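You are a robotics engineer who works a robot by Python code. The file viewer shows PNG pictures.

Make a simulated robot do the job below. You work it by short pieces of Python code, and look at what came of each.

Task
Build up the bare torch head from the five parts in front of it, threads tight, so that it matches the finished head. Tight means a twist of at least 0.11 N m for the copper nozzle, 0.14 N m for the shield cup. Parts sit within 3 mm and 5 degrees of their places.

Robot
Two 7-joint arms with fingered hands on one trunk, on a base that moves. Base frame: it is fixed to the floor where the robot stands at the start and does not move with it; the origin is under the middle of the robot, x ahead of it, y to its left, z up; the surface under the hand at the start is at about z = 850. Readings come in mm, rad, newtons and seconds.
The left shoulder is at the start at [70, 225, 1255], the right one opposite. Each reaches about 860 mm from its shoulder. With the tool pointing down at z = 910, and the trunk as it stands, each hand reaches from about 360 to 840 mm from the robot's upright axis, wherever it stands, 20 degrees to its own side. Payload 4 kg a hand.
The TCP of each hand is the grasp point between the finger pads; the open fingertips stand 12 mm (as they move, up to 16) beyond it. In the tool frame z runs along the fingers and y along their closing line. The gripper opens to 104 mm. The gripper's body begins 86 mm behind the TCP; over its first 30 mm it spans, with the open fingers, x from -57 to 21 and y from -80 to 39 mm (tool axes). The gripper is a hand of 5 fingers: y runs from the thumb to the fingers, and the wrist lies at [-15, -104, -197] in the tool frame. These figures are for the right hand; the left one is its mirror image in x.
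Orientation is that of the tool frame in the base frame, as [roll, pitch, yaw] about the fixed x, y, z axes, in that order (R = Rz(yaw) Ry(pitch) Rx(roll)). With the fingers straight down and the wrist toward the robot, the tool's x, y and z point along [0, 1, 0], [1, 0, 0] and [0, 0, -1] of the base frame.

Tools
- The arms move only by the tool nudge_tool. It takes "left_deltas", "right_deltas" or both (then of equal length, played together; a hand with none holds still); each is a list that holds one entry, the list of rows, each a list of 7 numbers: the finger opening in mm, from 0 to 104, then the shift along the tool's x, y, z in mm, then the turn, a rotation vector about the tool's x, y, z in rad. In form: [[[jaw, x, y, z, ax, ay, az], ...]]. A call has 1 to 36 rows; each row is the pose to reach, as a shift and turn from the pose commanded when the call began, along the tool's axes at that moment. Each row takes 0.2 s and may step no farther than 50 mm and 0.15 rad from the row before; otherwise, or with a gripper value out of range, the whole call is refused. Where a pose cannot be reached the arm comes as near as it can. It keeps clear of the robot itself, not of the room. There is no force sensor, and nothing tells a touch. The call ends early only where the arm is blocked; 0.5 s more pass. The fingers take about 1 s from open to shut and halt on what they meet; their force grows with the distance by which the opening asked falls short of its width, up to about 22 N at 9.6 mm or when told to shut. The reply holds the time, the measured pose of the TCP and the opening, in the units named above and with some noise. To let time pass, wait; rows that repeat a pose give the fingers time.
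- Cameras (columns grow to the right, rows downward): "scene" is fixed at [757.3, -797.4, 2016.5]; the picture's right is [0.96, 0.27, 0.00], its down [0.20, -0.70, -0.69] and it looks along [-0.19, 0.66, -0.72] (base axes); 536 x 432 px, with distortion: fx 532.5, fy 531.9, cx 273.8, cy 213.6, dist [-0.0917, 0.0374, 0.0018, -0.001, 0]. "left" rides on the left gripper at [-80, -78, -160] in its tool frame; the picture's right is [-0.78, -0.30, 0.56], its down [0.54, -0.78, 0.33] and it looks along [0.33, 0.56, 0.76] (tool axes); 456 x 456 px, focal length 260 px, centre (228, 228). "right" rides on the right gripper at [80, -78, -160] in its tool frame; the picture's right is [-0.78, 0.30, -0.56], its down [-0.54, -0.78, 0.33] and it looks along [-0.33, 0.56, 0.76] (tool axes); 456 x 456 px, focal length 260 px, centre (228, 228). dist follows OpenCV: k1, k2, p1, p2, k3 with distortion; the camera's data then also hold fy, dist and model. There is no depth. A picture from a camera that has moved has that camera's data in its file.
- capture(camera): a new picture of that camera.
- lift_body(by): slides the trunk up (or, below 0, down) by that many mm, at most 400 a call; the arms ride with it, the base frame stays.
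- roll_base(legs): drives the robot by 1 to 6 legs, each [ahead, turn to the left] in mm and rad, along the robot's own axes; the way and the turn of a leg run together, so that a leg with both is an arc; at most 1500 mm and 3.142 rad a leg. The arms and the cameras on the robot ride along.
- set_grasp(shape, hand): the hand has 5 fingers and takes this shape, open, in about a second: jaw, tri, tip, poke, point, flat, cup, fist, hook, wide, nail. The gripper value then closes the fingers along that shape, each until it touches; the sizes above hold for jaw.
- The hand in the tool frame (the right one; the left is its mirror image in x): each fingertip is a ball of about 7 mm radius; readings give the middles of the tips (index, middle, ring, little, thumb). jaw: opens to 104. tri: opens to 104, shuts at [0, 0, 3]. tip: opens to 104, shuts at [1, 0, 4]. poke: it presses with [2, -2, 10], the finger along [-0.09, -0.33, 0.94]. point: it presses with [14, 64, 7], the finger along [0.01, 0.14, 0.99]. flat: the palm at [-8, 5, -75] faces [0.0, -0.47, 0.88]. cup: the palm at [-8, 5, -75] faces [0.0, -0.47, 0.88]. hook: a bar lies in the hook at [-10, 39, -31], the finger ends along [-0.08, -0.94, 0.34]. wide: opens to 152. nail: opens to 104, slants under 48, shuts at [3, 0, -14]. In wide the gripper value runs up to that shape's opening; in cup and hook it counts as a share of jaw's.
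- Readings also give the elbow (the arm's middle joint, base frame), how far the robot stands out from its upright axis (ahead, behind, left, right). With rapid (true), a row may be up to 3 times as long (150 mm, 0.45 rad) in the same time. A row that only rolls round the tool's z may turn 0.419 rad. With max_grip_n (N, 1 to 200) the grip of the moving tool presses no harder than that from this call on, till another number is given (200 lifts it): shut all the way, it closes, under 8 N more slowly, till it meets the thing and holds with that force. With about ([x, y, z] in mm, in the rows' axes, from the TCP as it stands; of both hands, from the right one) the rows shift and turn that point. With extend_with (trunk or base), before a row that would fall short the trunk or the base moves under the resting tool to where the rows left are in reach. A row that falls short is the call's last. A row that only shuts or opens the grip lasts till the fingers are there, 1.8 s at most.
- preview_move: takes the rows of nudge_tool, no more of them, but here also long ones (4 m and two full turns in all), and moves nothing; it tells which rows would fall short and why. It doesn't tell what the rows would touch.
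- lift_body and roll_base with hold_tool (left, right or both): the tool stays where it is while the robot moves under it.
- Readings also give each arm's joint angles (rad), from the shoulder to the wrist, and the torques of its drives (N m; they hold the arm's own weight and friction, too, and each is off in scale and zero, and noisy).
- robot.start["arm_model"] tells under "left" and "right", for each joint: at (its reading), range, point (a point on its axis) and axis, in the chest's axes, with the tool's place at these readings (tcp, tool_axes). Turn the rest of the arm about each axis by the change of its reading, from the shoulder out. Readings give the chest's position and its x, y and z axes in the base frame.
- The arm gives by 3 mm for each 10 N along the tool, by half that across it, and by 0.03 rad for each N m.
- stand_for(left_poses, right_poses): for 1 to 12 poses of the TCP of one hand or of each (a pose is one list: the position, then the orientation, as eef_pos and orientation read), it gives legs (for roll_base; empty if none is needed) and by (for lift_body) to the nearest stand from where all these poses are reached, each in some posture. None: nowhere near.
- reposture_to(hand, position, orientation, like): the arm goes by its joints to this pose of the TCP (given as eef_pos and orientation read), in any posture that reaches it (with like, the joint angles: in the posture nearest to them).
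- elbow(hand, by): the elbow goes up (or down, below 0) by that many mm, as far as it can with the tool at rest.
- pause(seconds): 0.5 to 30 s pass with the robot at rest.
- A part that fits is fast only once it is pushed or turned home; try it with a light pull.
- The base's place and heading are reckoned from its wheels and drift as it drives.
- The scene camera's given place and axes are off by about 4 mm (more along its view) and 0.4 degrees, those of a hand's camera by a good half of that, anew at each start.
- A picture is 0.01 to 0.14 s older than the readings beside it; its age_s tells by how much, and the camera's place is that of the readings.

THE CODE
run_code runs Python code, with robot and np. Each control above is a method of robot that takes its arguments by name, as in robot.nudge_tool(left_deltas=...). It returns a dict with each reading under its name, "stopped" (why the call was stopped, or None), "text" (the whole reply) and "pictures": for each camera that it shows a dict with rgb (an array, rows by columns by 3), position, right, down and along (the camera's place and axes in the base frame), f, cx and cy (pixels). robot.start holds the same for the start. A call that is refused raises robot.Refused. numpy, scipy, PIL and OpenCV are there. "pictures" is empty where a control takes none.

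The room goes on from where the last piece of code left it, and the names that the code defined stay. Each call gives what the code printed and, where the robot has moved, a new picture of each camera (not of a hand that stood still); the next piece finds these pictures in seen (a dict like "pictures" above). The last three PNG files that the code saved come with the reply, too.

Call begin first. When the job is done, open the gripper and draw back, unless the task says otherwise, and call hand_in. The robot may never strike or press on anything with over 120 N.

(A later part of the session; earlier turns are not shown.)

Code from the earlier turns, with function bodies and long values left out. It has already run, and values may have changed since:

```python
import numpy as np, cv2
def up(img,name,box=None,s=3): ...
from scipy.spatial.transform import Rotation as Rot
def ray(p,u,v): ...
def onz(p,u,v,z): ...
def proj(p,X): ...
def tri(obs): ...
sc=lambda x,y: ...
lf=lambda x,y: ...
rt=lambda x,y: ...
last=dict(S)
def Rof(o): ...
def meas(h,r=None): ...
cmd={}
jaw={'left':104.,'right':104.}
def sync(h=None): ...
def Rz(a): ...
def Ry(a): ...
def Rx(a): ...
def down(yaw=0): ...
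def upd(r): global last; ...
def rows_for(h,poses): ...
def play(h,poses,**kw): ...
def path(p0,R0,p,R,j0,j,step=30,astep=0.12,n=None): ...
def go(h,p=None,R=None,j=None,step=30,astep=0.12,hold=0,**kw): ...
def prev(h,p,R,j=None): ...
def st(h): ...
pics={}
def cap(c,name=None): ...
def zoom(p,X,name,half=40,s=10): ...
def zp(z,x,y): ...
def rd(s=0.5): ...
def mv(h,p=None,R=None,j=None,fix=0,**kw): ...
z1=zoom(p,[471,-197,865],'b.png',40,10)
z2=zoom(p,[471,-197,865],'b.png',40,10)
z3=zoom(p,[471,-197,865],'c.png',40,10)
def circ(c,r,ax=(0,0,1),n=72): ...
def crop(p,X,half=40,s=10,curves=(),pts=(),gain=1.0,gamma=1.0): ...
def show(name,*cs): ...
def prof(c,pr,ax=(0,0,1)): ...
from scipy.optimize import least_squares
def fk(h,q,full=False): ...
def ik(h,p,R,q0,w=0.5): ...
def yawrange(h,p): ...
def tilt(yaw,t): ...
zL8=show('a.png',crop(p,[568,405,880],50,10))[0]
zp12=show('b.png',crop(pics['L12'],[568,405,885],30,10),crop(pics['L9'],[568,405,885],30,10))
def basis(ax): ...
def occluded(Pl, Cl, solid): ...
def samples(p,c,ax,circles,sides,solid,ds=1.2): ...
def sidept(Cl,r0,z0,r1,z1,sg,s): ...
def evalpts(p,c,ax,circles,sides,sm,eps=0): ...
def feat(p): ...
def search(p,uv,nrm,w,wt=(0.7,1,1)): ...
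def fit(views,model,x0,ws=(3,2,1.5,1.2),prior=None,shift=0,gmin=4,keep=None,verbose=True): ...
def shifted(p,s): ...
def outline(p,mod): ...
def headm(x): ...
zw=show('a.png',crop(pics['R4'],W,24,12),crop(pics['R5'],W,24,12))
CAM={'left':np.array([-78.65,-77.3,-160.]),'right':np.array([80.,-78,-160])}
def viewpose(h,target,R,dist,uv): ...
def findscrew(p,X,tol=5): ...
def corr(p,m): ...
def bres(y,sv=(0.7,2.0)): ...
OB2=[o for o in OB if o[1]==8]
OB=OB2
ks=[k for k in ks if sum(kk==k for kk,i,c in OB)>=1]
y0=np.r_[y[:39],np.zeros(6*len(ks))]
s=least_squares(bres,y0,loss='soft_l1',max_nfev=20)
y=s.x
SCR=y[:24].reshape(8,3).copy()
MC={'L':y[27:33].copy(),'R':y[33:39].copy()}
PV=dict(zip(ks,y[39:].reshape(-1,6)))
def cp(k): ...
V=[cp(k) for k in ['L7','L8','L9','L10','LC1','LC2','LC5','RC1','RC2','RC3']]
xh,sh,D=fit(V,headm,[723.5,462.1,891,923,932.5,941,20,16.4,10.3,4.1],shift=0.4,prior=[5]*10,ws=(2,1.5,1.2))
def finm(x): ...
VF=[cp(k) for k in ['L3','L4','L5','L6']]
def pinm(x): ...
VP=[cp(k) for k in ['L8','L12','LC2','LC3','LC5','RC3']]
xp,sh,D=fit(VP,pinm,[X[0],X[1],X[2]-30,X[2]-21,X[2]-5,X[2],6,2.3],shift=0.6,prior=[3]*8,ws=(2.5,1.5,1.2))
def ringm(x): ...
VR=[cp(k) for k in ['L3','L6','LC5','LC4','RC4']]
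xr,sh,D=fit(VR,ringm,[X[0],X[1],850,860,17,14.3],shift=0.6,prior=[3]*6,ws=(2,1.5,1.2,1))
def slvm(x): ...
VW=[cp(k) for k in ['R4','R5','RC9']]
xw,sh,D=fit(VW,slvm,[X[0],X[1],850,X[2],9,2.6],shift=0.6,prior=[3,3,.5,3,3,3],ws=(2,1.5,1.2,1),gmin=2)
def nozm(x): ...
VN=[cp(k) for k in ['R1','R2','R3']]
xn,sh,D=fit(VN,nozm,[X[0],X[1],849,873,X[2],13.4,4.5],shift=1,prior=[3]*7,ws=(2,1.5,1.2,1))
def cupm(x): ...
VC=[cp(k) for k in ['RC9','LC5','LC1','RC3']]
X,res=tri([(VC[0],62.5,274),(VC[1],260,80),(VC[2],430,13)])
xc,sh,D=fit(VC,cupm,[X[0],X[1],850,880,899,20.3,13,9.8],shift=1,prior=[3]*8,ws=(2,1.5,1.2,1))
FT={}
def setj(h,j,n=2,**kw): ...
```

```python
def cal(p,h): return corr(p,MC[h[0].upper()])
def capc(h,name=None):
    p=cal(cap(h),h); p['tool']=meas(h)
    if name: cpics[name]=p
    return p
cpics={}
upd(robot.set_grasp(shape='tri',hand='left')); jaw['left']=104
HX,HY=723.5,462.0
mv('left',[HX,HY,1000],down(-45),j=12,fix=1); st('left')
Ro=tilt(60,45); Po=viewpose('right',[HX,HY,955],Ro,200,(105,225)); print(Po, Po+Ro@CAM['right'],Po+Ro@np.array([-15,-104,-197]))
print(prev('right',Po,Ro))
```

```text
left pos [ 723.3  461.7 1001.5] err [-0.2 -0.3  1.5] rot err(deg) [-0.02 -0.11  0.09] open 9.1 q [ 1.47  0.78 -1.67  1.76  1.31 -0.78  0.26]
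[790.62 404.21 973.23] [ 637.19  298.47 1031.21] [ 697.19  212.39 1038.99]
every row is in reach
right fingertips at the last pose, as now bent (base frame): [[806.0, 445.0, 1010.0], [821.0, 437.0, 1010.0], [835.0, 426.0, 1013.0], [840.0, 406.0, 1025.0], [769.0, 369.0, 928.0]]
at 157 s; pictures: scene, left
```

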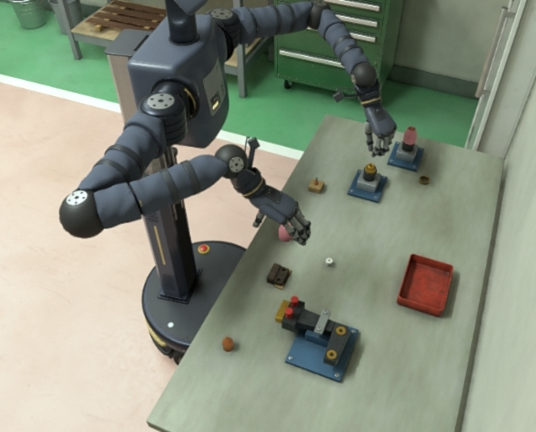

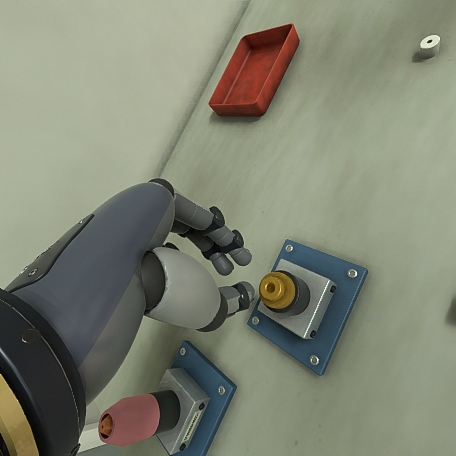

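```python
upd(robot.set_grasp(shape='fist',hand='right'))
Ro=tilt(50,48); Po=viewpose('right',[HX,HY,955],Ro,200,(70,215)); print(Po, Po+Ro@CAM['right'],Po+Ro@np.array([-15,-104,-197]))
print(prev('right',Po,Ro))
mv('right',[720,200,1100],tilt(30,25)); print(last['right_elbow'])
mv('right',Po+[0,-40,30],Ro); mv('right',Po,Ro); st('right'); print(last['right_elbow'])
rd()
p=capc('right','o1')
show('a.png',crop(p,[HX,HY,985],80,6,gain=1.4));
```

```text
[797.42 382.06 977.04] [ 626.16  302.42 1026.13] [ 670.08  206.97 1031.57]
every row is in reach
right fingertips at the last pose, as now bent (base frame): [[763.0, 352.0, 1006.0], [774.0, 341.0, 1006.0], [783.0, 327.0, 1007.0], [791.0, 318.0, 1009.0], [780.0, 394.0, 1002.0]]
[412.9, -168.9, 1242.7]
right pos [797.3 379.2 975.8] err [-0.12 -2.86 -1.24] rot err(deg) [-0.09 -0.    0.03] open 0.0 q [ 0.79  0.5  -1.16  1.49 -0.06 -0.02  0.97]
[465.2, -25.6, 1068.9]
at 165 s; pictures: scene, right, a.png
```

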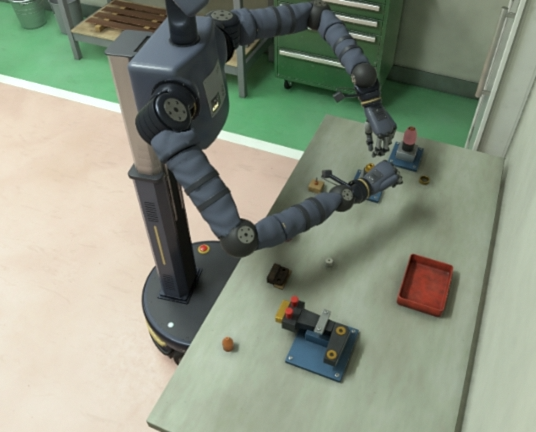

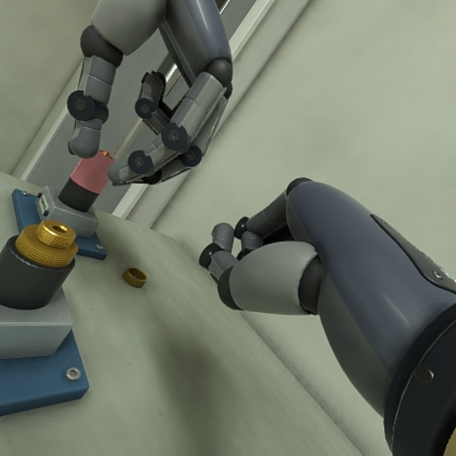

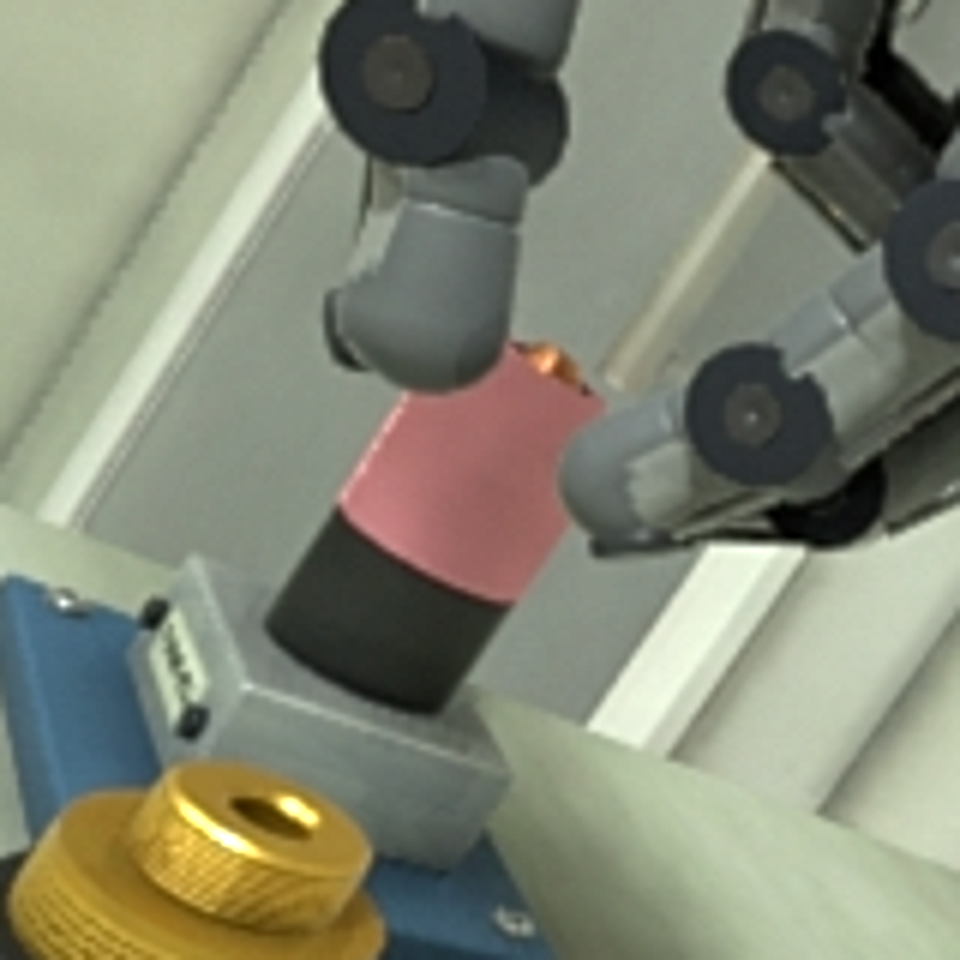

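```python
PoH,RoH=Po.copy(),Ro.copy()
PIN=np.array([xp[0],xp[1]])
Ro2=tilt(75,35); Po2=viewpose('right',[*PIN,885],Ro2,230,(80,235)); print(Po2, Po2+Ro2@CAM['right'],Po2+Ro2@np.array([-15,-104,-197]))
print(prev('right',Po2,Ro2))
print(prev('left',[*PIN,880],down(-45)))
print(prev('left',[*PIN,880],down(-60)))
```

```text
[653.31 358.61 934.67] [ 535.74  228.95 1020.99] [ 616.5   163.29 1036.39]
every row is in reach
right fingertips at the last pose, as now bent (base frame): [[637.0, 323.0, 978.0], [651.0, 319.0, 976.0], [665.0, 309.0, 979.0], [676.0, 303.0, 983.0], [634.0, 366.0, 960.0]]
every row is in reach
left fingertips at the last pose, as now bent (base frame): [[570.0, 394.0, 878.0], [582.0, 406.0, 878.0], [580.0, 433.0, 938.0], [587.0, 441.0, 944.0], [558.0, 420.0, 879.0]]
every row is in reach
left fingertips at the last pose, as now bent (base frame): [[566.0, 394.0, 878.0], [581.0, 403.0, 878.0], [586.0, 429.0, 938.0], [595.0, 435.0, 944.0], [561.0, 422.0, 879.0]]
at 165 s; pictures: scene
```

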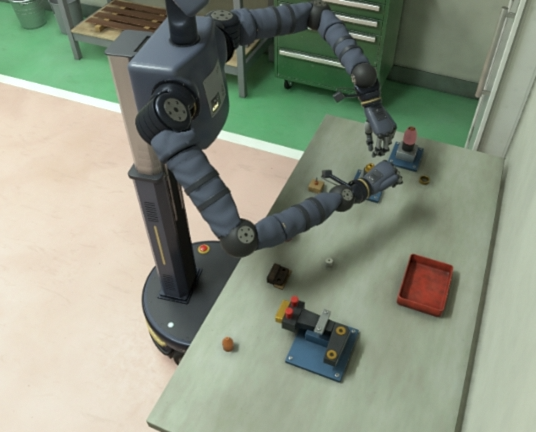

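```python
Po2=Po2+[20,-35,0]
mv('right',[740,300,1010],tilt(60,42)); mv('right',Po2,Ro2); print(last['right_elbow'])
def tcp_for(c,R,off): return np.array(c,float)-R@np.array(off,float)
Rg=down(-45)
Pg=tcp_for([*PIN,877.2],Rg,[0,1.7,3.5]); print(Pg)
mv('left',[Pg[0]+30,Pg[1]+30,1000],Rg,j=26)
mv('left',[Pg[0],Pg[1],920],Rg,fix=2); st('left'); rd()
pl=capc('left');pr=capc('right')
def tipc(h):
    p,R=meas(h); T=np.array(last[h+'_fingertips']); return [p+R@T[i] for i in (0,1,4)]
def ballcurves(p,h,r=7): return [circ(c,r,c-p['position'],40) for c in tipc(h)]
show('a.png',*[crop(p,[*PIN,895],45,8,[outline(p,pinm(xp))]+ballcurves(p,'left'),gain=1.3) for p in (pl,pr)]);
```

```text
[473.6, -100.8, 1172.1]
[564.37 413.23 880.7 ]
left pos [562.2 415.2 918.1] err [-2.17  1.97 -1.9 ] rot err(deg) [ 0.02  0.02 -0.37] open 24.0 q [ 1.22  0.83 -1.76  2.23  0.61 -0.89  0.86]
at 171 s; pictures: scene, right, left, a.png
```

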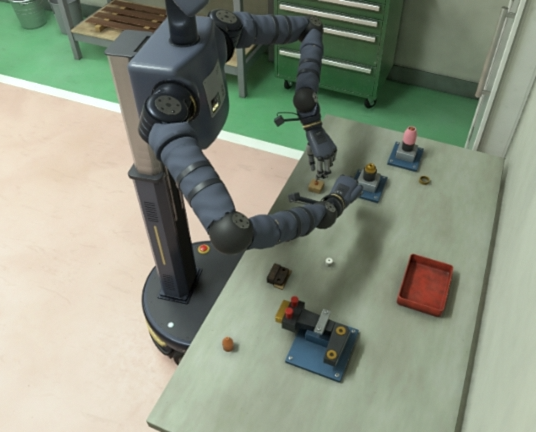

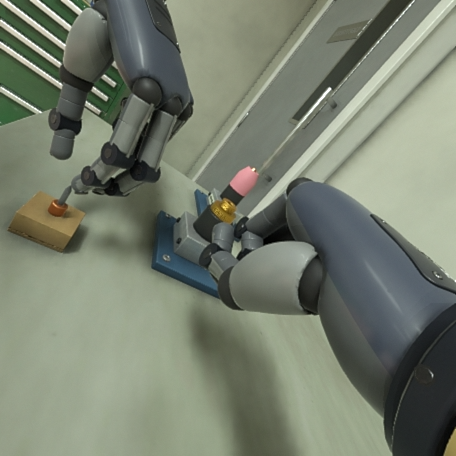

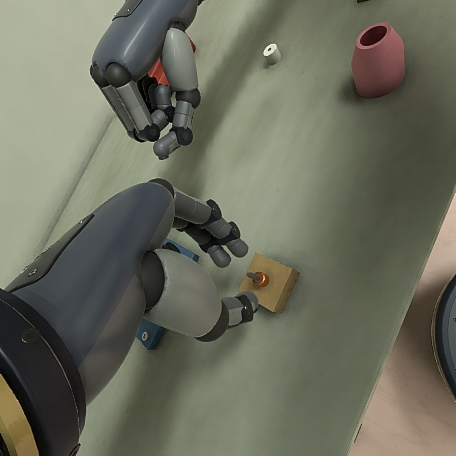

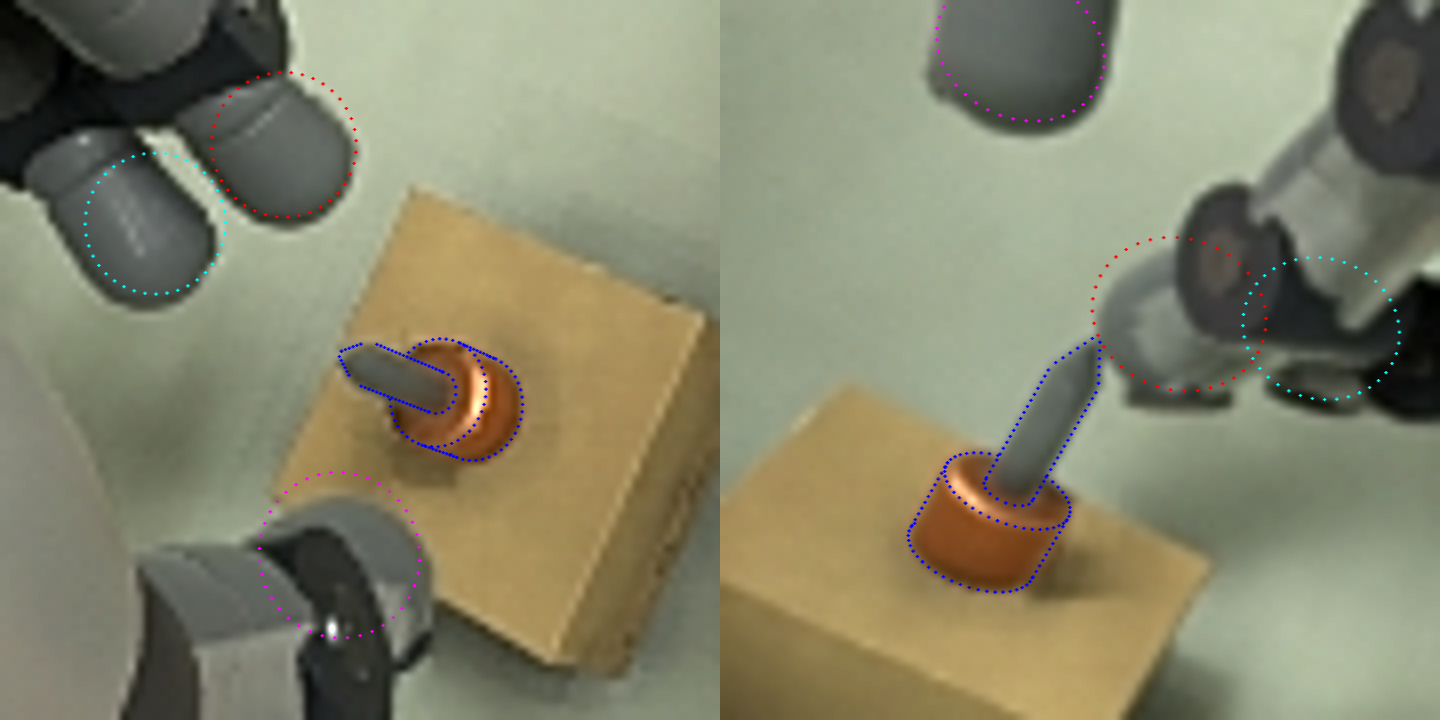

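```python
def rel(h,dp,dR=None,n=1,j=None,hold=0,**kw):
    p,R=cmd[h]; R2=R if dR is None else dR@R
    ps=path(p,R,p+np.array(dp,float),R2,0,jaw[h] if j is None else j,n=n)
    return play(h,ps+[ps[-1]]*hold,**kw)
def e(h): 
    p,R=meas(h); return np.r_[p-cmd[h][0],np.degrees(Rot.from_matrix(R@cmd[h][1].T).as_rotvec())]
print(e('left'))
for d in [(0,0,0),(2,0,0),(0,-2,0),(0,0,2),(0.5,0,0),(0.5,0,0),(-1,0,0),(0,0,-5),(0,0,10),(0,0,-5)]:
    r=rel('left',d); a=e('left');t=r['t']; rd(); b=e('left'); rd(1); print(d,t,a,b[:3],e('left')[:3])
```

```text
[-2.17  2.07 -1.9   0.02  0.02 -0.37]
(0, 0, 0) 171.7 [-2.07  1.97 -1.9   0.02  0.02 -0.37] [-2.07  2.07 -1.9 ] [-2.07  1.97 -1.9 ]
(2, 0, 0) 173.7 [ 0.03  1.17 -3.4   0.02  0.02 -0.37] [ 0.03  1.07 -3.3 ] [-0.07  1.07 -3.3 ]
(0, -2, 0) 175.7 [ 0.23  3.47 -2.5   0.02  0.02 -0.37] [ 0.13  3.47 -2.6 ] [ 0.13  3.37 -2.6 ]
(0, 0, 2) 177.7 [ 0.53  1.27 -2.5   0.02  0.02 -0.37] [ 0.53  1.37 -2.5 ] [ 0.53  1.37 -2.6 ]
(0.5, 0, 0) 179.7 [-0.87  1.27 -1.5   0.02  0.02 -0.37] [-0.77  1.37 -1.5 ] [-0.87  1.37 -1.5 ]
(0.5, 0, 0) 181.6 [-2.87  3.17 -1.7   0.02  0.02 -0.37] [-2.87  3.27 -1.8 ] [-2.57  3.37 -2.  ]
(-1, 0, 0) 183.6 [-1.27  2.17 -1.6   0.02  0.02 -0.37] [-1.27  2.07 -1.6 ] [-1.27  2.17 -1.5 ]
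(0, 0, -5) 185.8 [-2.37  2.57 -2.3   0.02  0.02 -0.37] [-2.27  2.57 -2.5 ] [-2.27  2.47 -2.4 ]
(0, 0, 10) 187.9 [-1.87  3.67 -2.7   0.02  0.02 -0.37] [-1.77  3.67 -2.6 ] [-1.87  3.67 -2.7 ]
(0, 0, -5) 189.9 [-1.37  3.87 -2.8   0.02  0.02 -0.37] [-1.27  3.77 -2.8 ] [-1.27  3.87 -2.7 ]
at 191 s; pictures: scene
```

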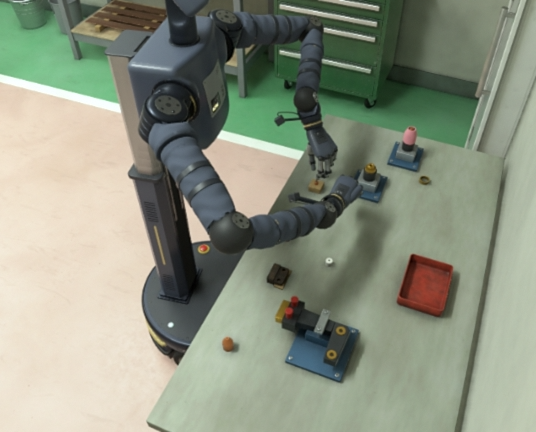

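```python
p_ref=capc('left'); rd(); p_ref=capc('left'); c_ref=cmd['left'][0].copy(); m_ref=meas('left')[0]
def pinuv(p):
    q=dict(p); 
    for k in ('position','right','down','along'): q[k]=p_ref[k]
    q['position']=p_ref['position']+cmd['left'][0]-c_ref
    x,sh,D=fit([q],lambda x:pinm(xp),[0.],shift=10,prior=[1],ws=(3,2,1.5,1.2),verbose=False)
    return sh[0]
s0=pinuv(p_ref)
for d in [(1,0,0),(1,0,0),(-0.5,0,0),(-0.5,0,0),(0,-0.5,0),(0,-.5,0),(0,1,0),(0,0,3),(-1,0,-3),(0.2,0,0),(-.2,0,0)]:
    r=rel('left',d); rd(); p=capc('left')
    dm=meas('left')[0]-m_ref-(cmd['left'][0]-c_ref)
    X=np.array([*PIN,880]); q=dict(p_ref); q['position']=p_ref['position']+dm
    print(d,'read-cmd',dm,'px if reading true',proj(q,X)-proj(p_ref,X),'px seen',pinuv(p)-s0)
```

```text
(1, 0, 0) read-cmd [ 1.6 -0.3  0.3] px if reading true [1.62 0.95] px seen [ 0.83 -0.28]
(1, 0, 0) read-cmd [ 0.5 -0.3  0.3] px if reading true [0.54 0.57] px seen [-0.26 -0.65]
(-0.5, 0, 0) read-cmd [ 1.  -0.3  0.3] px if reading true [1.03 0.74] px seen [ 0.22 -0.48]
(-0.5, 0, 0) read-cmd [ 1.5 -0.3  0.3] px if reading true [1.52 0.91] px seen [ 0.76 -0.32]
(0, -0.5, 0) read-cmd [-0.6 -1.9  0.8] px if reading true [-0.85  2.08] px seen [-0.7   0.51]
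(0, -0.5, 0) read-cmd [-0.6 -1.4  0.7] px if reading true [-0.72  1.51] px seen [-0.62 -0.06]
(0, 1, 0) read-cmd [-0.6 -2.4  0.7] px if reading true [-1.09  2.62] px seen [-0.91  1.07]
(0, 0, 3) read-cmd [-0.1 -1.3  1. ] px if reading true [-0.04  1.63] px seen [-0.15  0.92]
(-1, 0, -3) read-cmd [ 0.1 -0.5  1.6] px if reading true [0.77 0.92] px seen [ 0.   -0.37]
(0.2, 0, 0) read-cmd [ 0.1 -0.4  1.6] px if reading true [0.81 0.81] px seen [ 0.07 -0.41]
(-0.2, 0, 0) read-cmd [ 0.3 -0.5  1.5] px if reading true [0.91 0.97] px seen [ 0.12 -0.31]
at 201 s; pictures: scene
```

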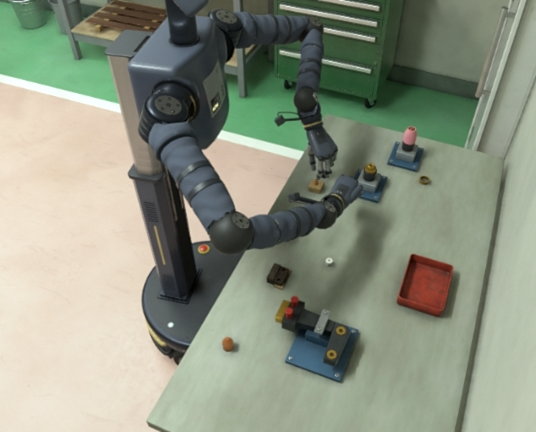

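```python
def trial(d,**kw):
    m0=meas('left')[0]; q0=np.array(last['left_joint angles']); t0=last['t']
    r=rel('left',d,**kw); dt=r['t']-t0; rd(); p=capc('left')
    print(d,'dt %.1f'%dt,'moved',meas('left')[0]-m0,'read-cmd',meas('left')[0]-m_ref-(cmd['left'][0]-c_ref),'px',pinuv(p)-s0,'dq',(np.array(last['left_joint angles'])-q0)*1000, last['left_orientation'],last['chest position'])
for i in range(10): trial((0.5,0,0))
for i in range(5): trial((-1,0,0))
```

```text
(0.5, 0, 0) dt 0.4 moved [-0.8 -0.9 -2.1] read-cmd [-1.  -1.4 -0.6] px [-0.39  0.61] dq [ 0. -3.  0. -2. -2. -2.  1.] [-3.141, 0.0, 0.779] [165.2, 333.7, 1270.7]
(0.5, 0, 0) dt 0.7 moved [1.9 0.6 0.7] read-cmd [ 0.4 -0.8  0.1] px [-0.2   0.49] dq [ 0.  0.  0. -4.  2.  2. -1.] [-3.141, 0.0, 0.779] [165.2, 333.7, 1270.7]
(0.5, 0, 0) dt 0.2 moved [-0.1  0.   0. ] read-cmd [-0.2 -0.8  0.1] px [-0.73  0.31] dq [0. 0. 0. 0. 0. 0. 0.] [-3.141, 0.0, 0.779] [165.2, 333.7, 1270.7]
(0.5, 0, 0) dt 0.5 moved [ 1.8 -1.5  0.7] read-cmd [ 1.1 -2.3  0.8] px [0.4  1.58] dq [ 3. -4.  2. -1.  5.  0. -4.] [-3.141, 0.0, 0.779] [165.2, 333.7, 1270.7]
(0.5, 0, 0) dt 0.5 moved [-1.   0.   1.3] read-cmd [-0.4 -2.3  2.1] px [0.42 1.67] dq [ 2.  0.  1.  0.  3. -2.  0.] [-3.141, 0.0, 0.779] [165.2, 333.7, 1270.7]
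(0.5, 0, 0) dt 0.6 moved [ 1.6  0.6 -1.5] read-cmd [ 0.7 -1.7  0.6] px [-0.06  1.33] dq [-2.  0.  0. -2.  0.  2. -2.] [-3.141, 0.0, 0.779] [165.2, 333.7, 1270.7]
(0.5, 0, 0) dt 0.4 moved [ 1.1 -0.2 -0.1] read-cmd [ 1.3 -1.9  0.5] px [0.78 1.22] dq [ 0.  0.  0. -4.  2.  3. -3.] [-3.141, 0.0, 0.779] [165.2, 333.7, 1270.7]
(0.5, 0, 0) dt 0.3 moved [-0.1 -0.1 -0.1] read-cmd [ 0.7 -2.   0.4] px [0.22 1.07] dq [0. 0. 0. 0. 0. 0. 2.] [-3.141, 0.0, 0.779] [165.2, 333.7, 1270.7]
(0.5, 0, 0) dt 0.3 moved [0. 0. 0.] read-cmd [ 0.2 -2.   0.4] px [-0.29  0.91] dq [ 0.  0.  0.  0.  0.  0. -2.] [-3.141, 0.0, 0.779] [165.2, 333.7, 1270.7]
(0.5, 0, 0) dt 0.7 moved [ 1.1  1.2 -0.4] read-cmd [ 0.8 -0.8  0. ] px [-0.06  0.81] dq [ 2.  0.  0. -1.  4.  0. -2.] [-3.141, 0.0, 0.779] [165.2, 333.7, 1270.7]
(-1, 0, 0) dt 0.2 moved [ 0.  -0.1  0. ] read-cmd [ 1.8 -0.9  0. ] px [0.93 1.2 ] dq [0. 0. 0. 0. 0. 0. 0.] [-3.141, 0.0, 0.779] [165.2, 333.7, 1270.7]
(-1, 0, 0) dt 0.6 moved [-1.8 -1.3  0.2] read-cmd [ 1.  -2.2  0.2] px [ 0.53 -0.21] dq [-2.  5.  0.  5. -4.  0.  2.] [-3.141, 0.0, 0.779] [165.2, 333.7, 1270.7]
(-1, 0, 0) dt 0.4 moved [-1.2  0.7  0.8] read-cmd [ 0.8 -1.5  1. ] px [0.51 0.05] dq [-2.  0.  0.  3. -3. -3.  2.] [-3.141, 0.0, 0.779] [165.2, 333.7, 1270.7]
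(-1, 0, 0) dt 0.4 moved [-1.7  0.  -0.5] read-cmd [ 0.1 -1.5  0.5] px [0.45 0.51] dq [-1. -1.  0.  2. -4. -2.  3.] [-3.141, 0.0, 0.779] [165.2, 333.7, 1270.7]
(-1, 0, 0) dt 0.5 moved [-0.7  0.3  0.8] read-cmd [ 0.4 -1.2  1.3] px [1.   0.97] dq [ 0.  1.  0.  4.  0. -4.  2.] [-3.141, 0.0, 0.779] [165.2, 333.7, 1270.7]
at 216 s; pictures: scene
```

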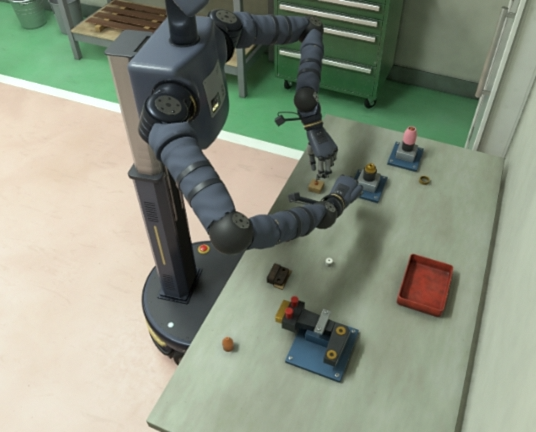

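```python
cmd['left']=(cmd['left'][0]+(m_ref-c_ref)+np.array([0.5,-1.4,0.6]),cmd['left'][1])
def blend(h,K=0.3,KR=0.3):
    p,R=cmd[h];pm,Rm=meas(h)
    cmd[h]=(p+K*(pm-p),Rot.from_rotvec(KR*Rot.from_matrix(Rm@R.T).as_rotvec()).as_matrix()@R)
def mv(h,p=None,R=None,j=None,K=0.35,**kw):
    r=go(h,p,R,j,**kw)
    if not r.get('stopped'): blend(h,K,K)
    return r
blend('left',0,0.6)
mv('left',[Pg[0],Pg[1],905],Rg); print(e('left'))
mv('left',[Pg[0],Pg[1],893],Rg,step=8); print(e('left'))
mv('left',[Pg[0],Pg[1],883.5],Rg,step=5); print(e('left'),meas('left')[0],last['left_fingertips']); rd()
pl=capc('left');pr=capc('right')
show('a.png',*[crop(p,[*PIN,880],40,9,[outline(p,pinm(xp))]+ballcurves(p,'left'),gain=1.3) for p in (pl,pr)]);
```

```text
[ 0.35  1.09 -1.04  0.02  0.02 -0.24]
[ 1.    0.37 -0.85  0.06 -0.2  -0.05]
[-0.24  0.89  0.78  0.06 -0.2  -0.05] [564.  414.6 884.7] [[-8.9, 19.5, 3.8], [7.3, 20.1, 4.1], [25.1, -7.5, -56.3], [35.7, -8.2, -61.9], [-0.2, -19.4, 2.5]]
at 218 s; pictures: scene, left, a.png
```

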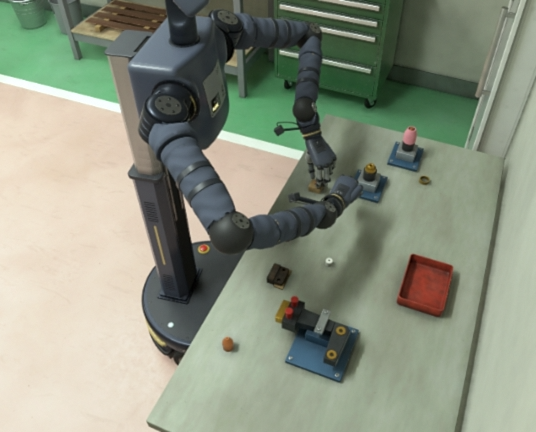

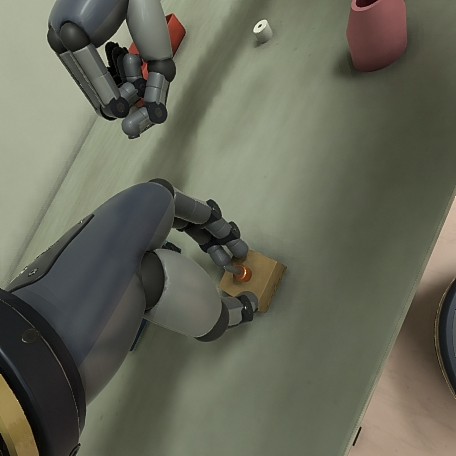

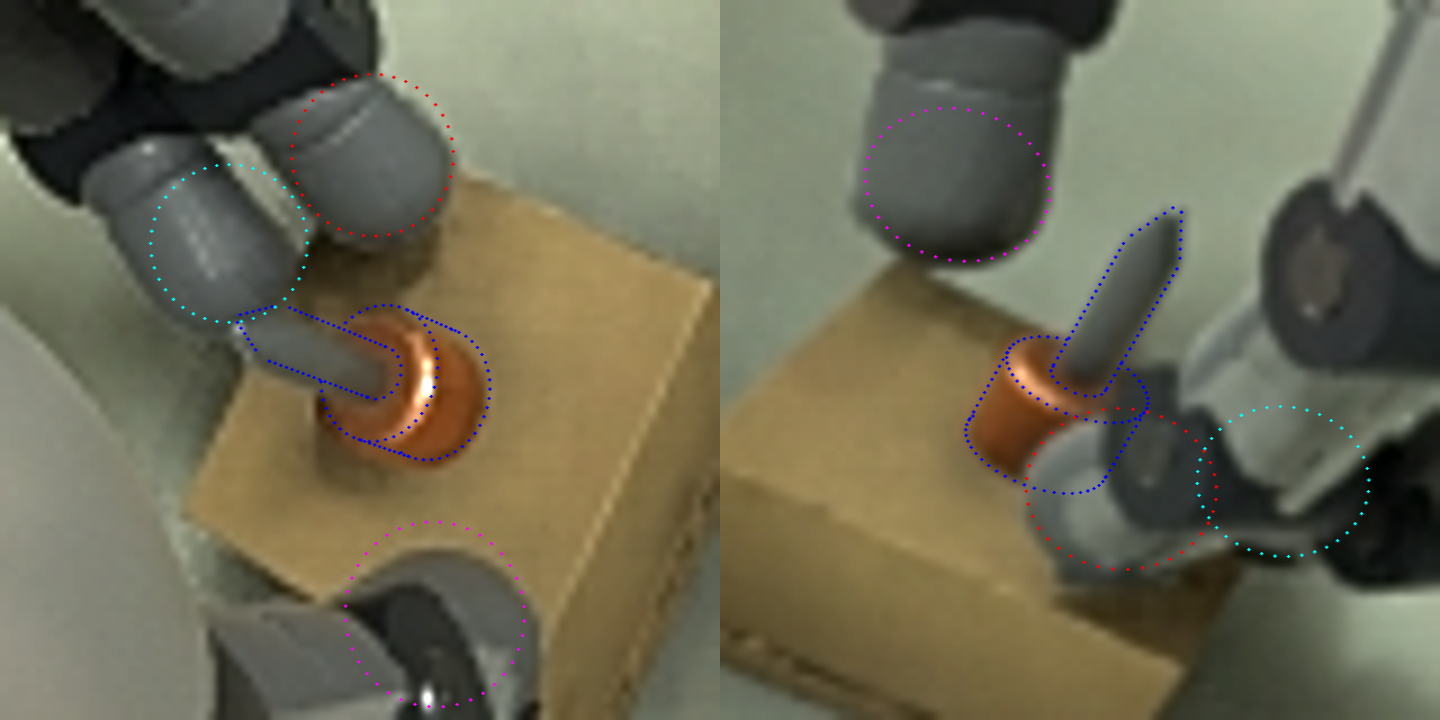

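```python
mv('left',[Pg[0]+0.9,Pg[1]-0.6,881.0],Rg,step=2,K=0.2); print(e('left'),meas('left')[0])
r=setj('left',0,1,max_grip_n=8); rd(); print(last['left_opening'],last['left_fingertips'],e('left'))
pl=capc('left','pin_grip_l');pr=capc('right','pin_grip_r')
show('a.png',*[crop(p,[*PIN,880],40,9,[outline(p,pinm(xp))],gain=1.3) for p in (pl,pr)]);
```

```text
[-0.13 -0.98  0.8   0.01 -0.25  0.03] [565.1 411.4 882. ]
2.3 [[-8.8, 6.9, 3.8], [9.3, 9.2, 3.7], [24.1, -6.5, -58.3], [36.3, -8.3, -63.9], [-0.4, -10.0, 3.3]] [-0.13 -0.28  0.8   0.09 -0.25 -0.03]
at 220 s; pictures: scene, left, a.png
```

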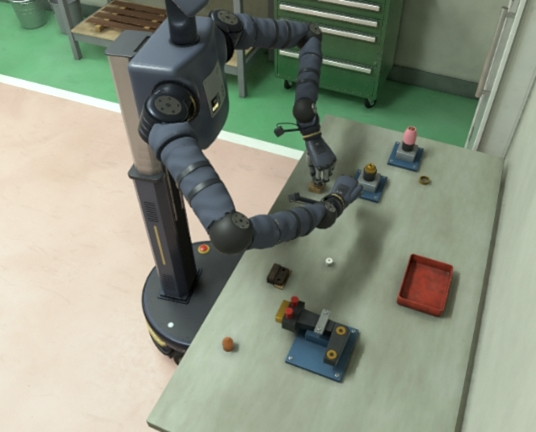

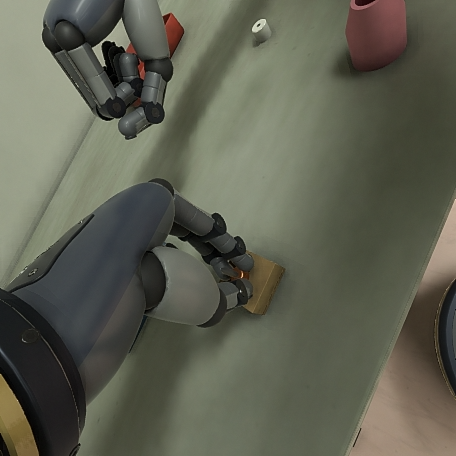

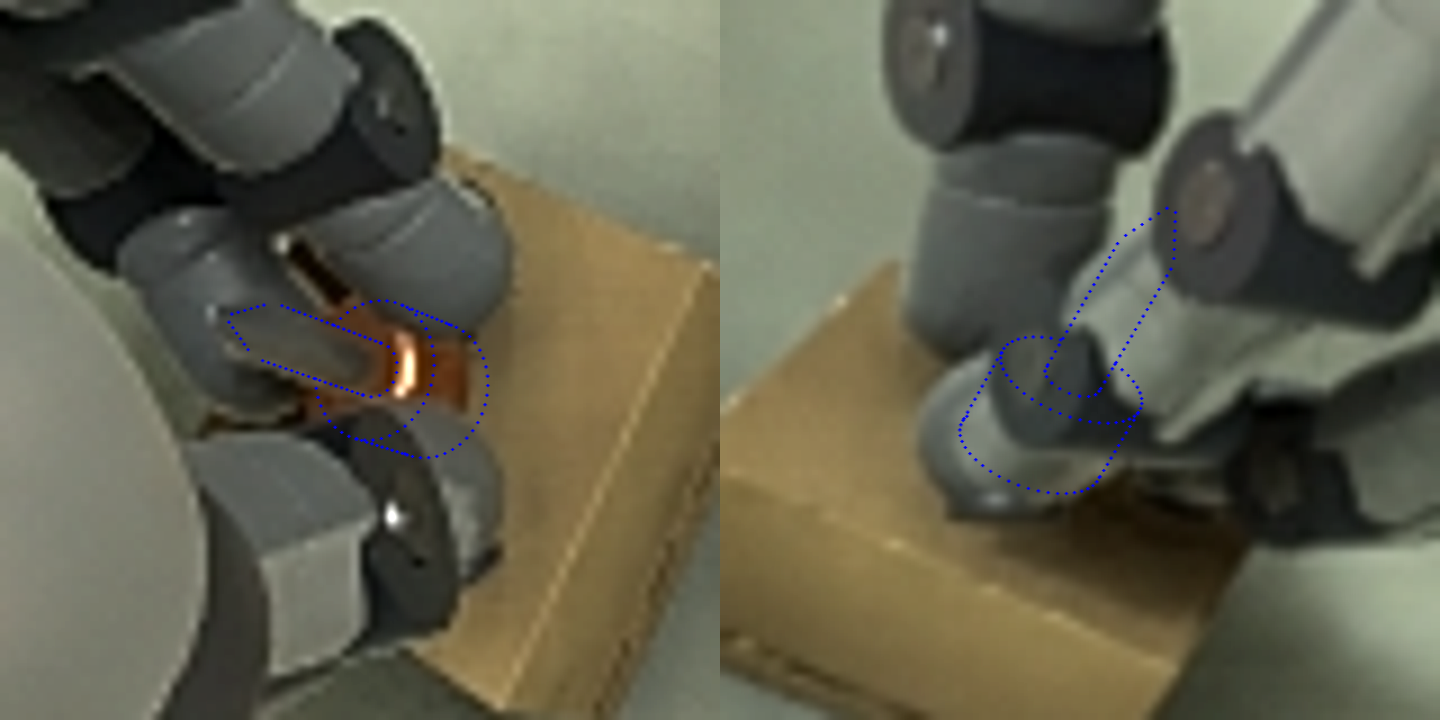

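```python
rel('left',[0,0,8],n=3); rd(); pr0=capc('right')
rel('left',[0,0,27],n=6); rd(); print(last['left_opening'],last['left_fingertips'],e('left'))
pl=capc('left');pr=capc('right')
show('a.png',*[crop(p,[*PIN,z],40,7,gain=1.3) for p,z in ((pl,910),(pr0,885),(pr,900))]);
```

```text
1.5 [[-9.2, 6.1, 4.3], [10.7, 9.5, 2.7], [24.6, -3.7, -65.8], [36.9, -4.9, -71.5], [2.4, -10.4, 2.7]] [ 0.17 -0.68 -0.5  -0.06  0.17 -0.14]
at 224 s; pictures: scene, left, a.png
```

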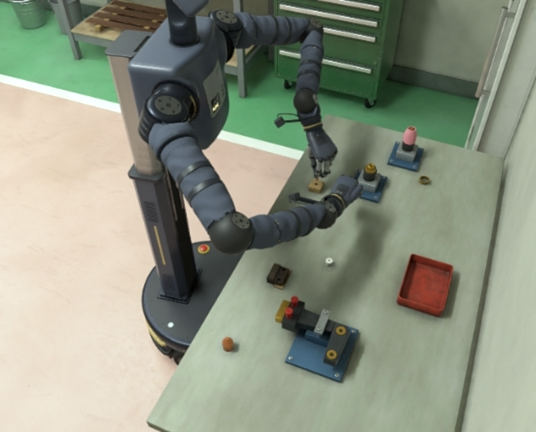

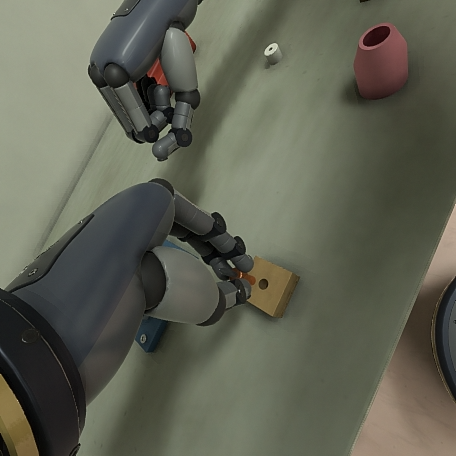

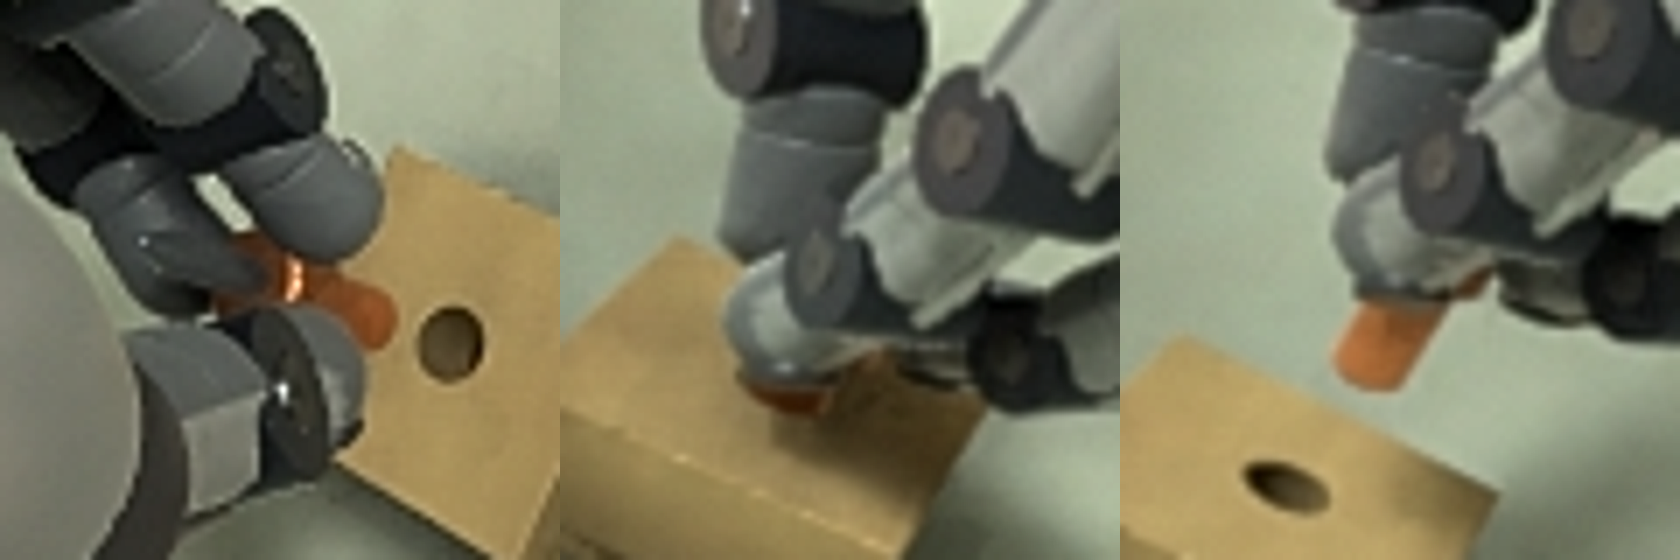

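```python
mv('left',[565,412,995],Rg,step=20)
mv('right',Po2+[40,-30,70],tilt(65,40))
mv('left',[HX-1.5,HY+1,990],Rg,step=20)
mv('right',PoH+[0,-30,20],RoH); mv('right',PoH+[0,0,-5],RoH)
mv('left',[HX-2.3,HY-0.2,976],Rg,step=8); rd(); print(last['left_opening'],last['left_fingertips'],e('left'))
pl=capc('left');pr=capc('right')
def regh(p,keep=None,verbose=False):
    """refine the camera on the head's outline (and screws)"""
    x,sh,D=fit([p],lambda x:headm(xh),[0.],shift=10,prior=[1],ws=(3,2,1.5,1.2),verbose=verbose,keep=keep)
    return shifted(p,sh[0]),sh[0]
ql,s1=regh(pl);qr,s2=regh(pr);print(s1,s2)
show('a.png',*[crop(p,[HX,HY,955],42,9,[outline(p,headm(xh))],gain=1.3) for p in (ql,qr)]);
```

```text
2.4 [[-8.9, 5.1, 3.5], [10.0, 8.6, 2.3], [24.6, -3.7, -65.8], [36.9, -4.9, -71.5], [1.7, -9.8, 2.9]] [-0.55 -0.61  0.43  0.09 -0.17  0.25]
[ 0.51 -1.08] [ 2.82 -1.46]
at 232 s; pictures: scene, right, left, a.png
```

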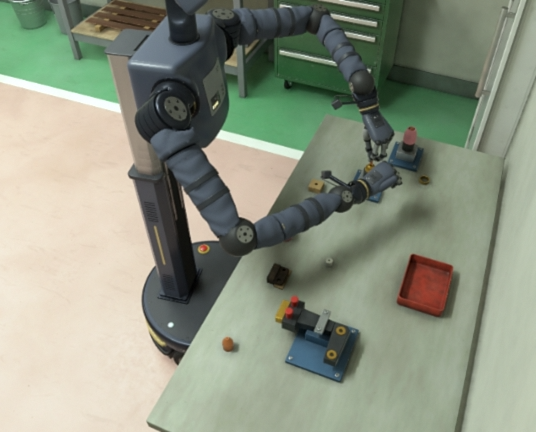

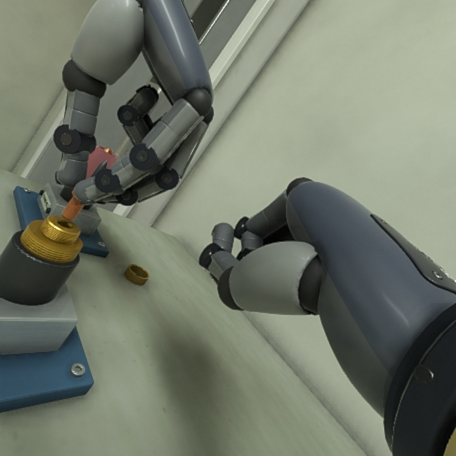

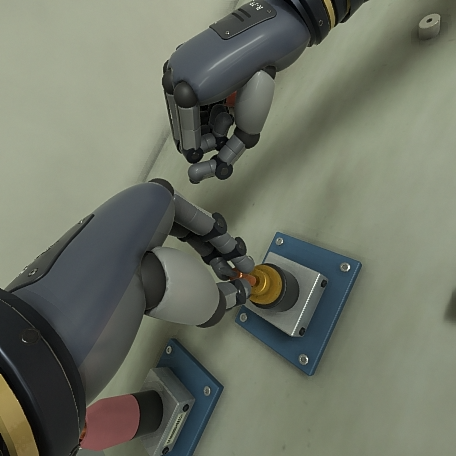

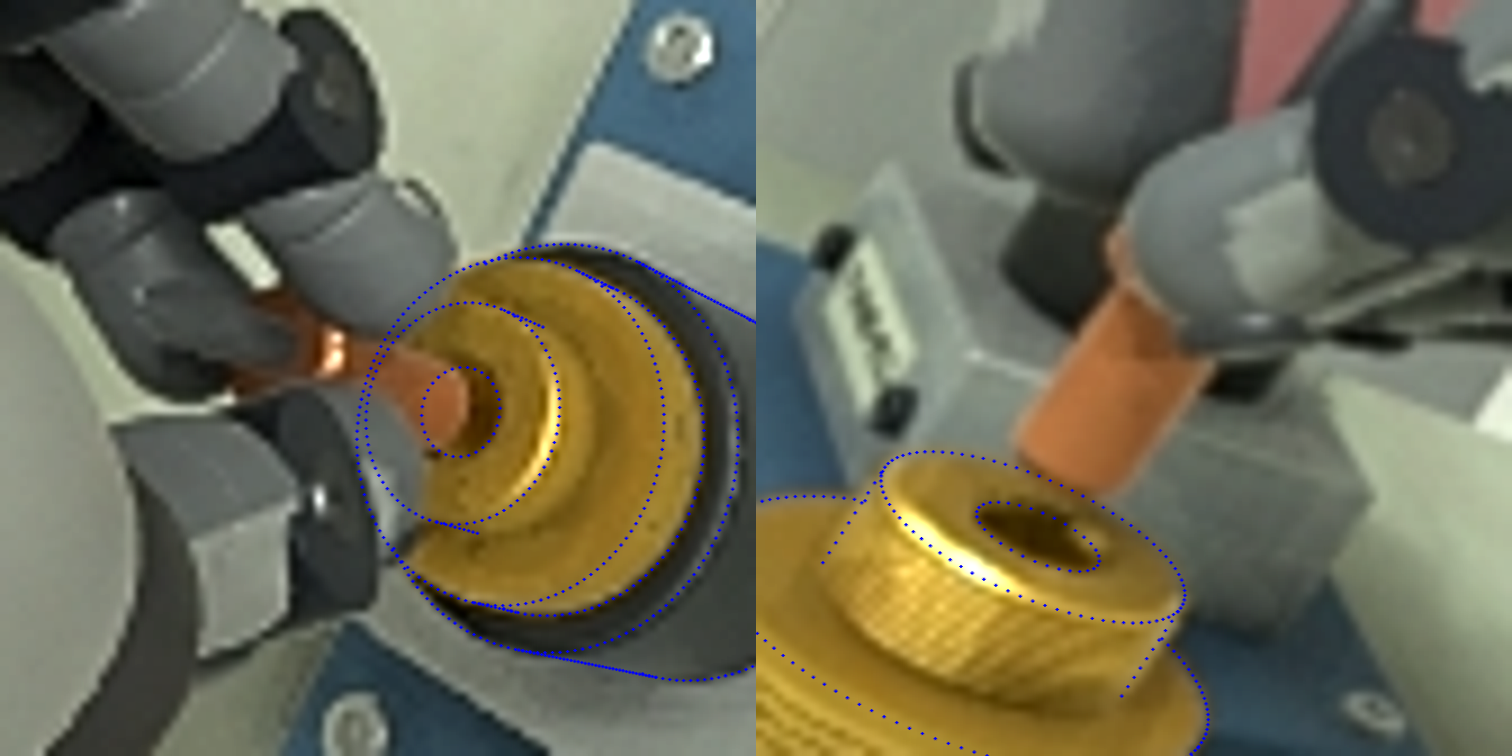

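```python
def axof(a,b): 
    v=np.array([np.tan(np.radians(a)),np.tan(np.radians(b)),1]);return v/np.linalg.norm(v)
def shankm(x):
    X,Y,Z,a,b,R=x
    return [X,Y,Z],axof(a,b),[(R,0)],[((R,0),(R,11))],[(R,0),(R,17)]
def pinfull(x):
    X,Y,Z,a,b,R=x;L=17
    return [X,Y,Z],axof(a,b),[(R,0),(5.8,L),(5.8,L+9),(2.26,L+9)],[((R,0),(R,L)),((2.26,L+9),(2.26,L+24.3)),((2.26,L+24.3),(0.2,L+29.7))],[(R,0),(R,L),(5.8,L),(5.8,L+9),(2.26,L+9),(2.26,L+24.3),(0.2,L+29.7)]
xs,sh,D=fit([ql,qr],shankm,[HX,HY,947,0,0,3.75],prior=[5,5,5,10,10,1],ws=(2,1.5,1.2,1))
print(xs[:2]-[xh[0],xh[1]])
show('a.png',*[crop(p,[HX,HY,958],28,13,[outline(p,pinfull(xs))],gain=1.4) for p in (ql,qr)]);
```

```text
fit [722.51 462.04 947.99  -1.58  -1.81   3.73] n [23, 29] rms 0.16 
[-1.01  0.03]
at 232 s; pictures: a.png
```

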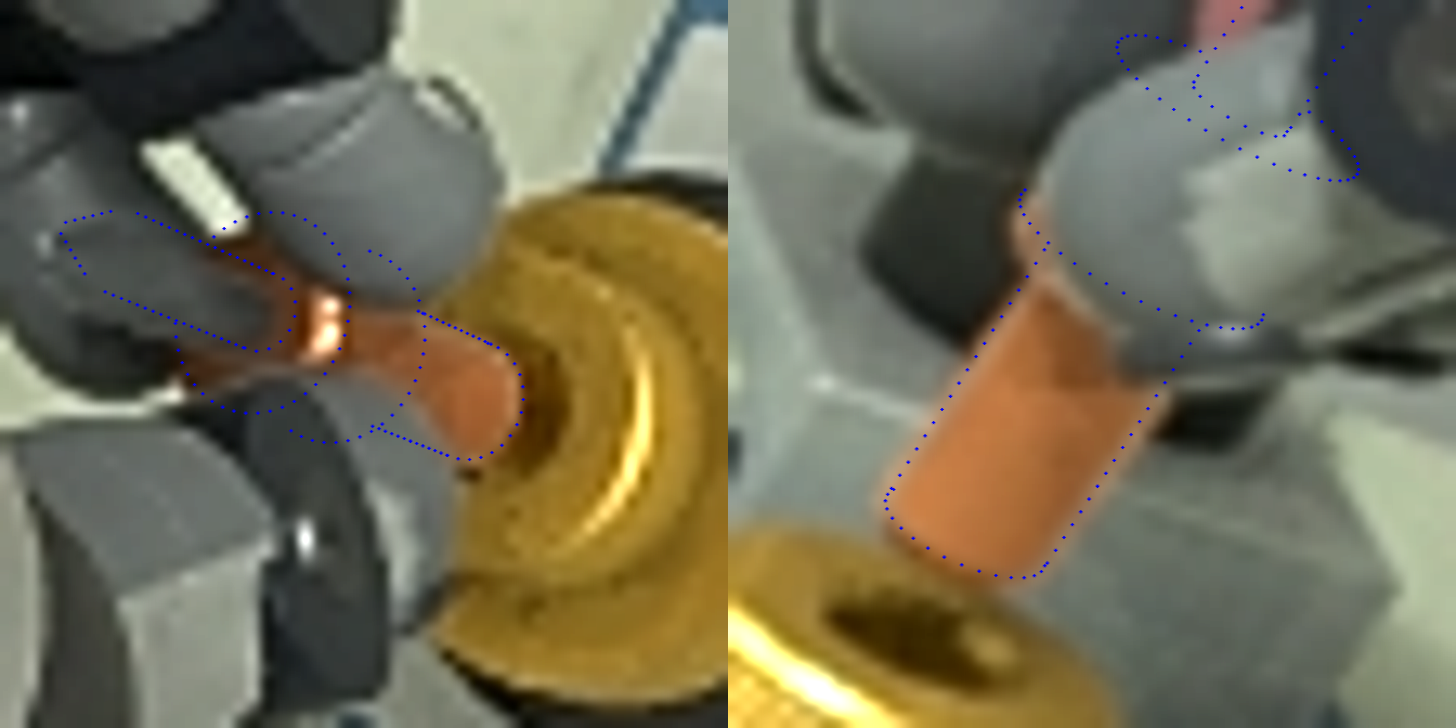

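```python
def adjust(h,pt,dp,tilt_ab=(0,0),n=2,**kw):
    """move the held point pt by dp and take out the tilt"""
    a,b=np.radians(tilt_ab); dR=Rot.from_rotvec([b,-a,0]).as_matrix()
    p,R=cmd[h]; p2=np.array(pt)+np.array(dp)+dR@(p-np.array(pt))
    return play(h,path(p,R,p2,dR@R,0,jaw[h],n=n),**kw)
def look2():
    rd(); pl=capc('left');pr=capc('right')
    ql,s1=regh(pl);qr,s2=regh(pr); return ql,qr
adjust('left',xs[:3],[1.0,0,-4.5],(-1.5,-1.2))
ql,qr=look2()
xs,sh,D=fit([ql,qr],shankm,[HX,HY,943.5,0,0,3.73],prior=[5,5,5,10,10,.1],ws=(2,1.5,1.2,1))
print(xs[:2]-[xh[0],xh[1]],e('left'))
show('a.png',*[crop(p,[HX,HY,953],28,13,[outline(p,pinfull(xs)),circ([xh[0],xh[1],xh[5]],4.18)],gain=1.4) for p in (ql,qr)]);
```

```text
fit [723.34 461.82 943.1    2.27   0.32   3.67] n [24, 29] rms 0.15 
[-0.18 -0.18] [ 0.71  0.3   0.48 -0.21 -0.01 -0.15]
at 233 s; pictures: scene, left, a.png
```

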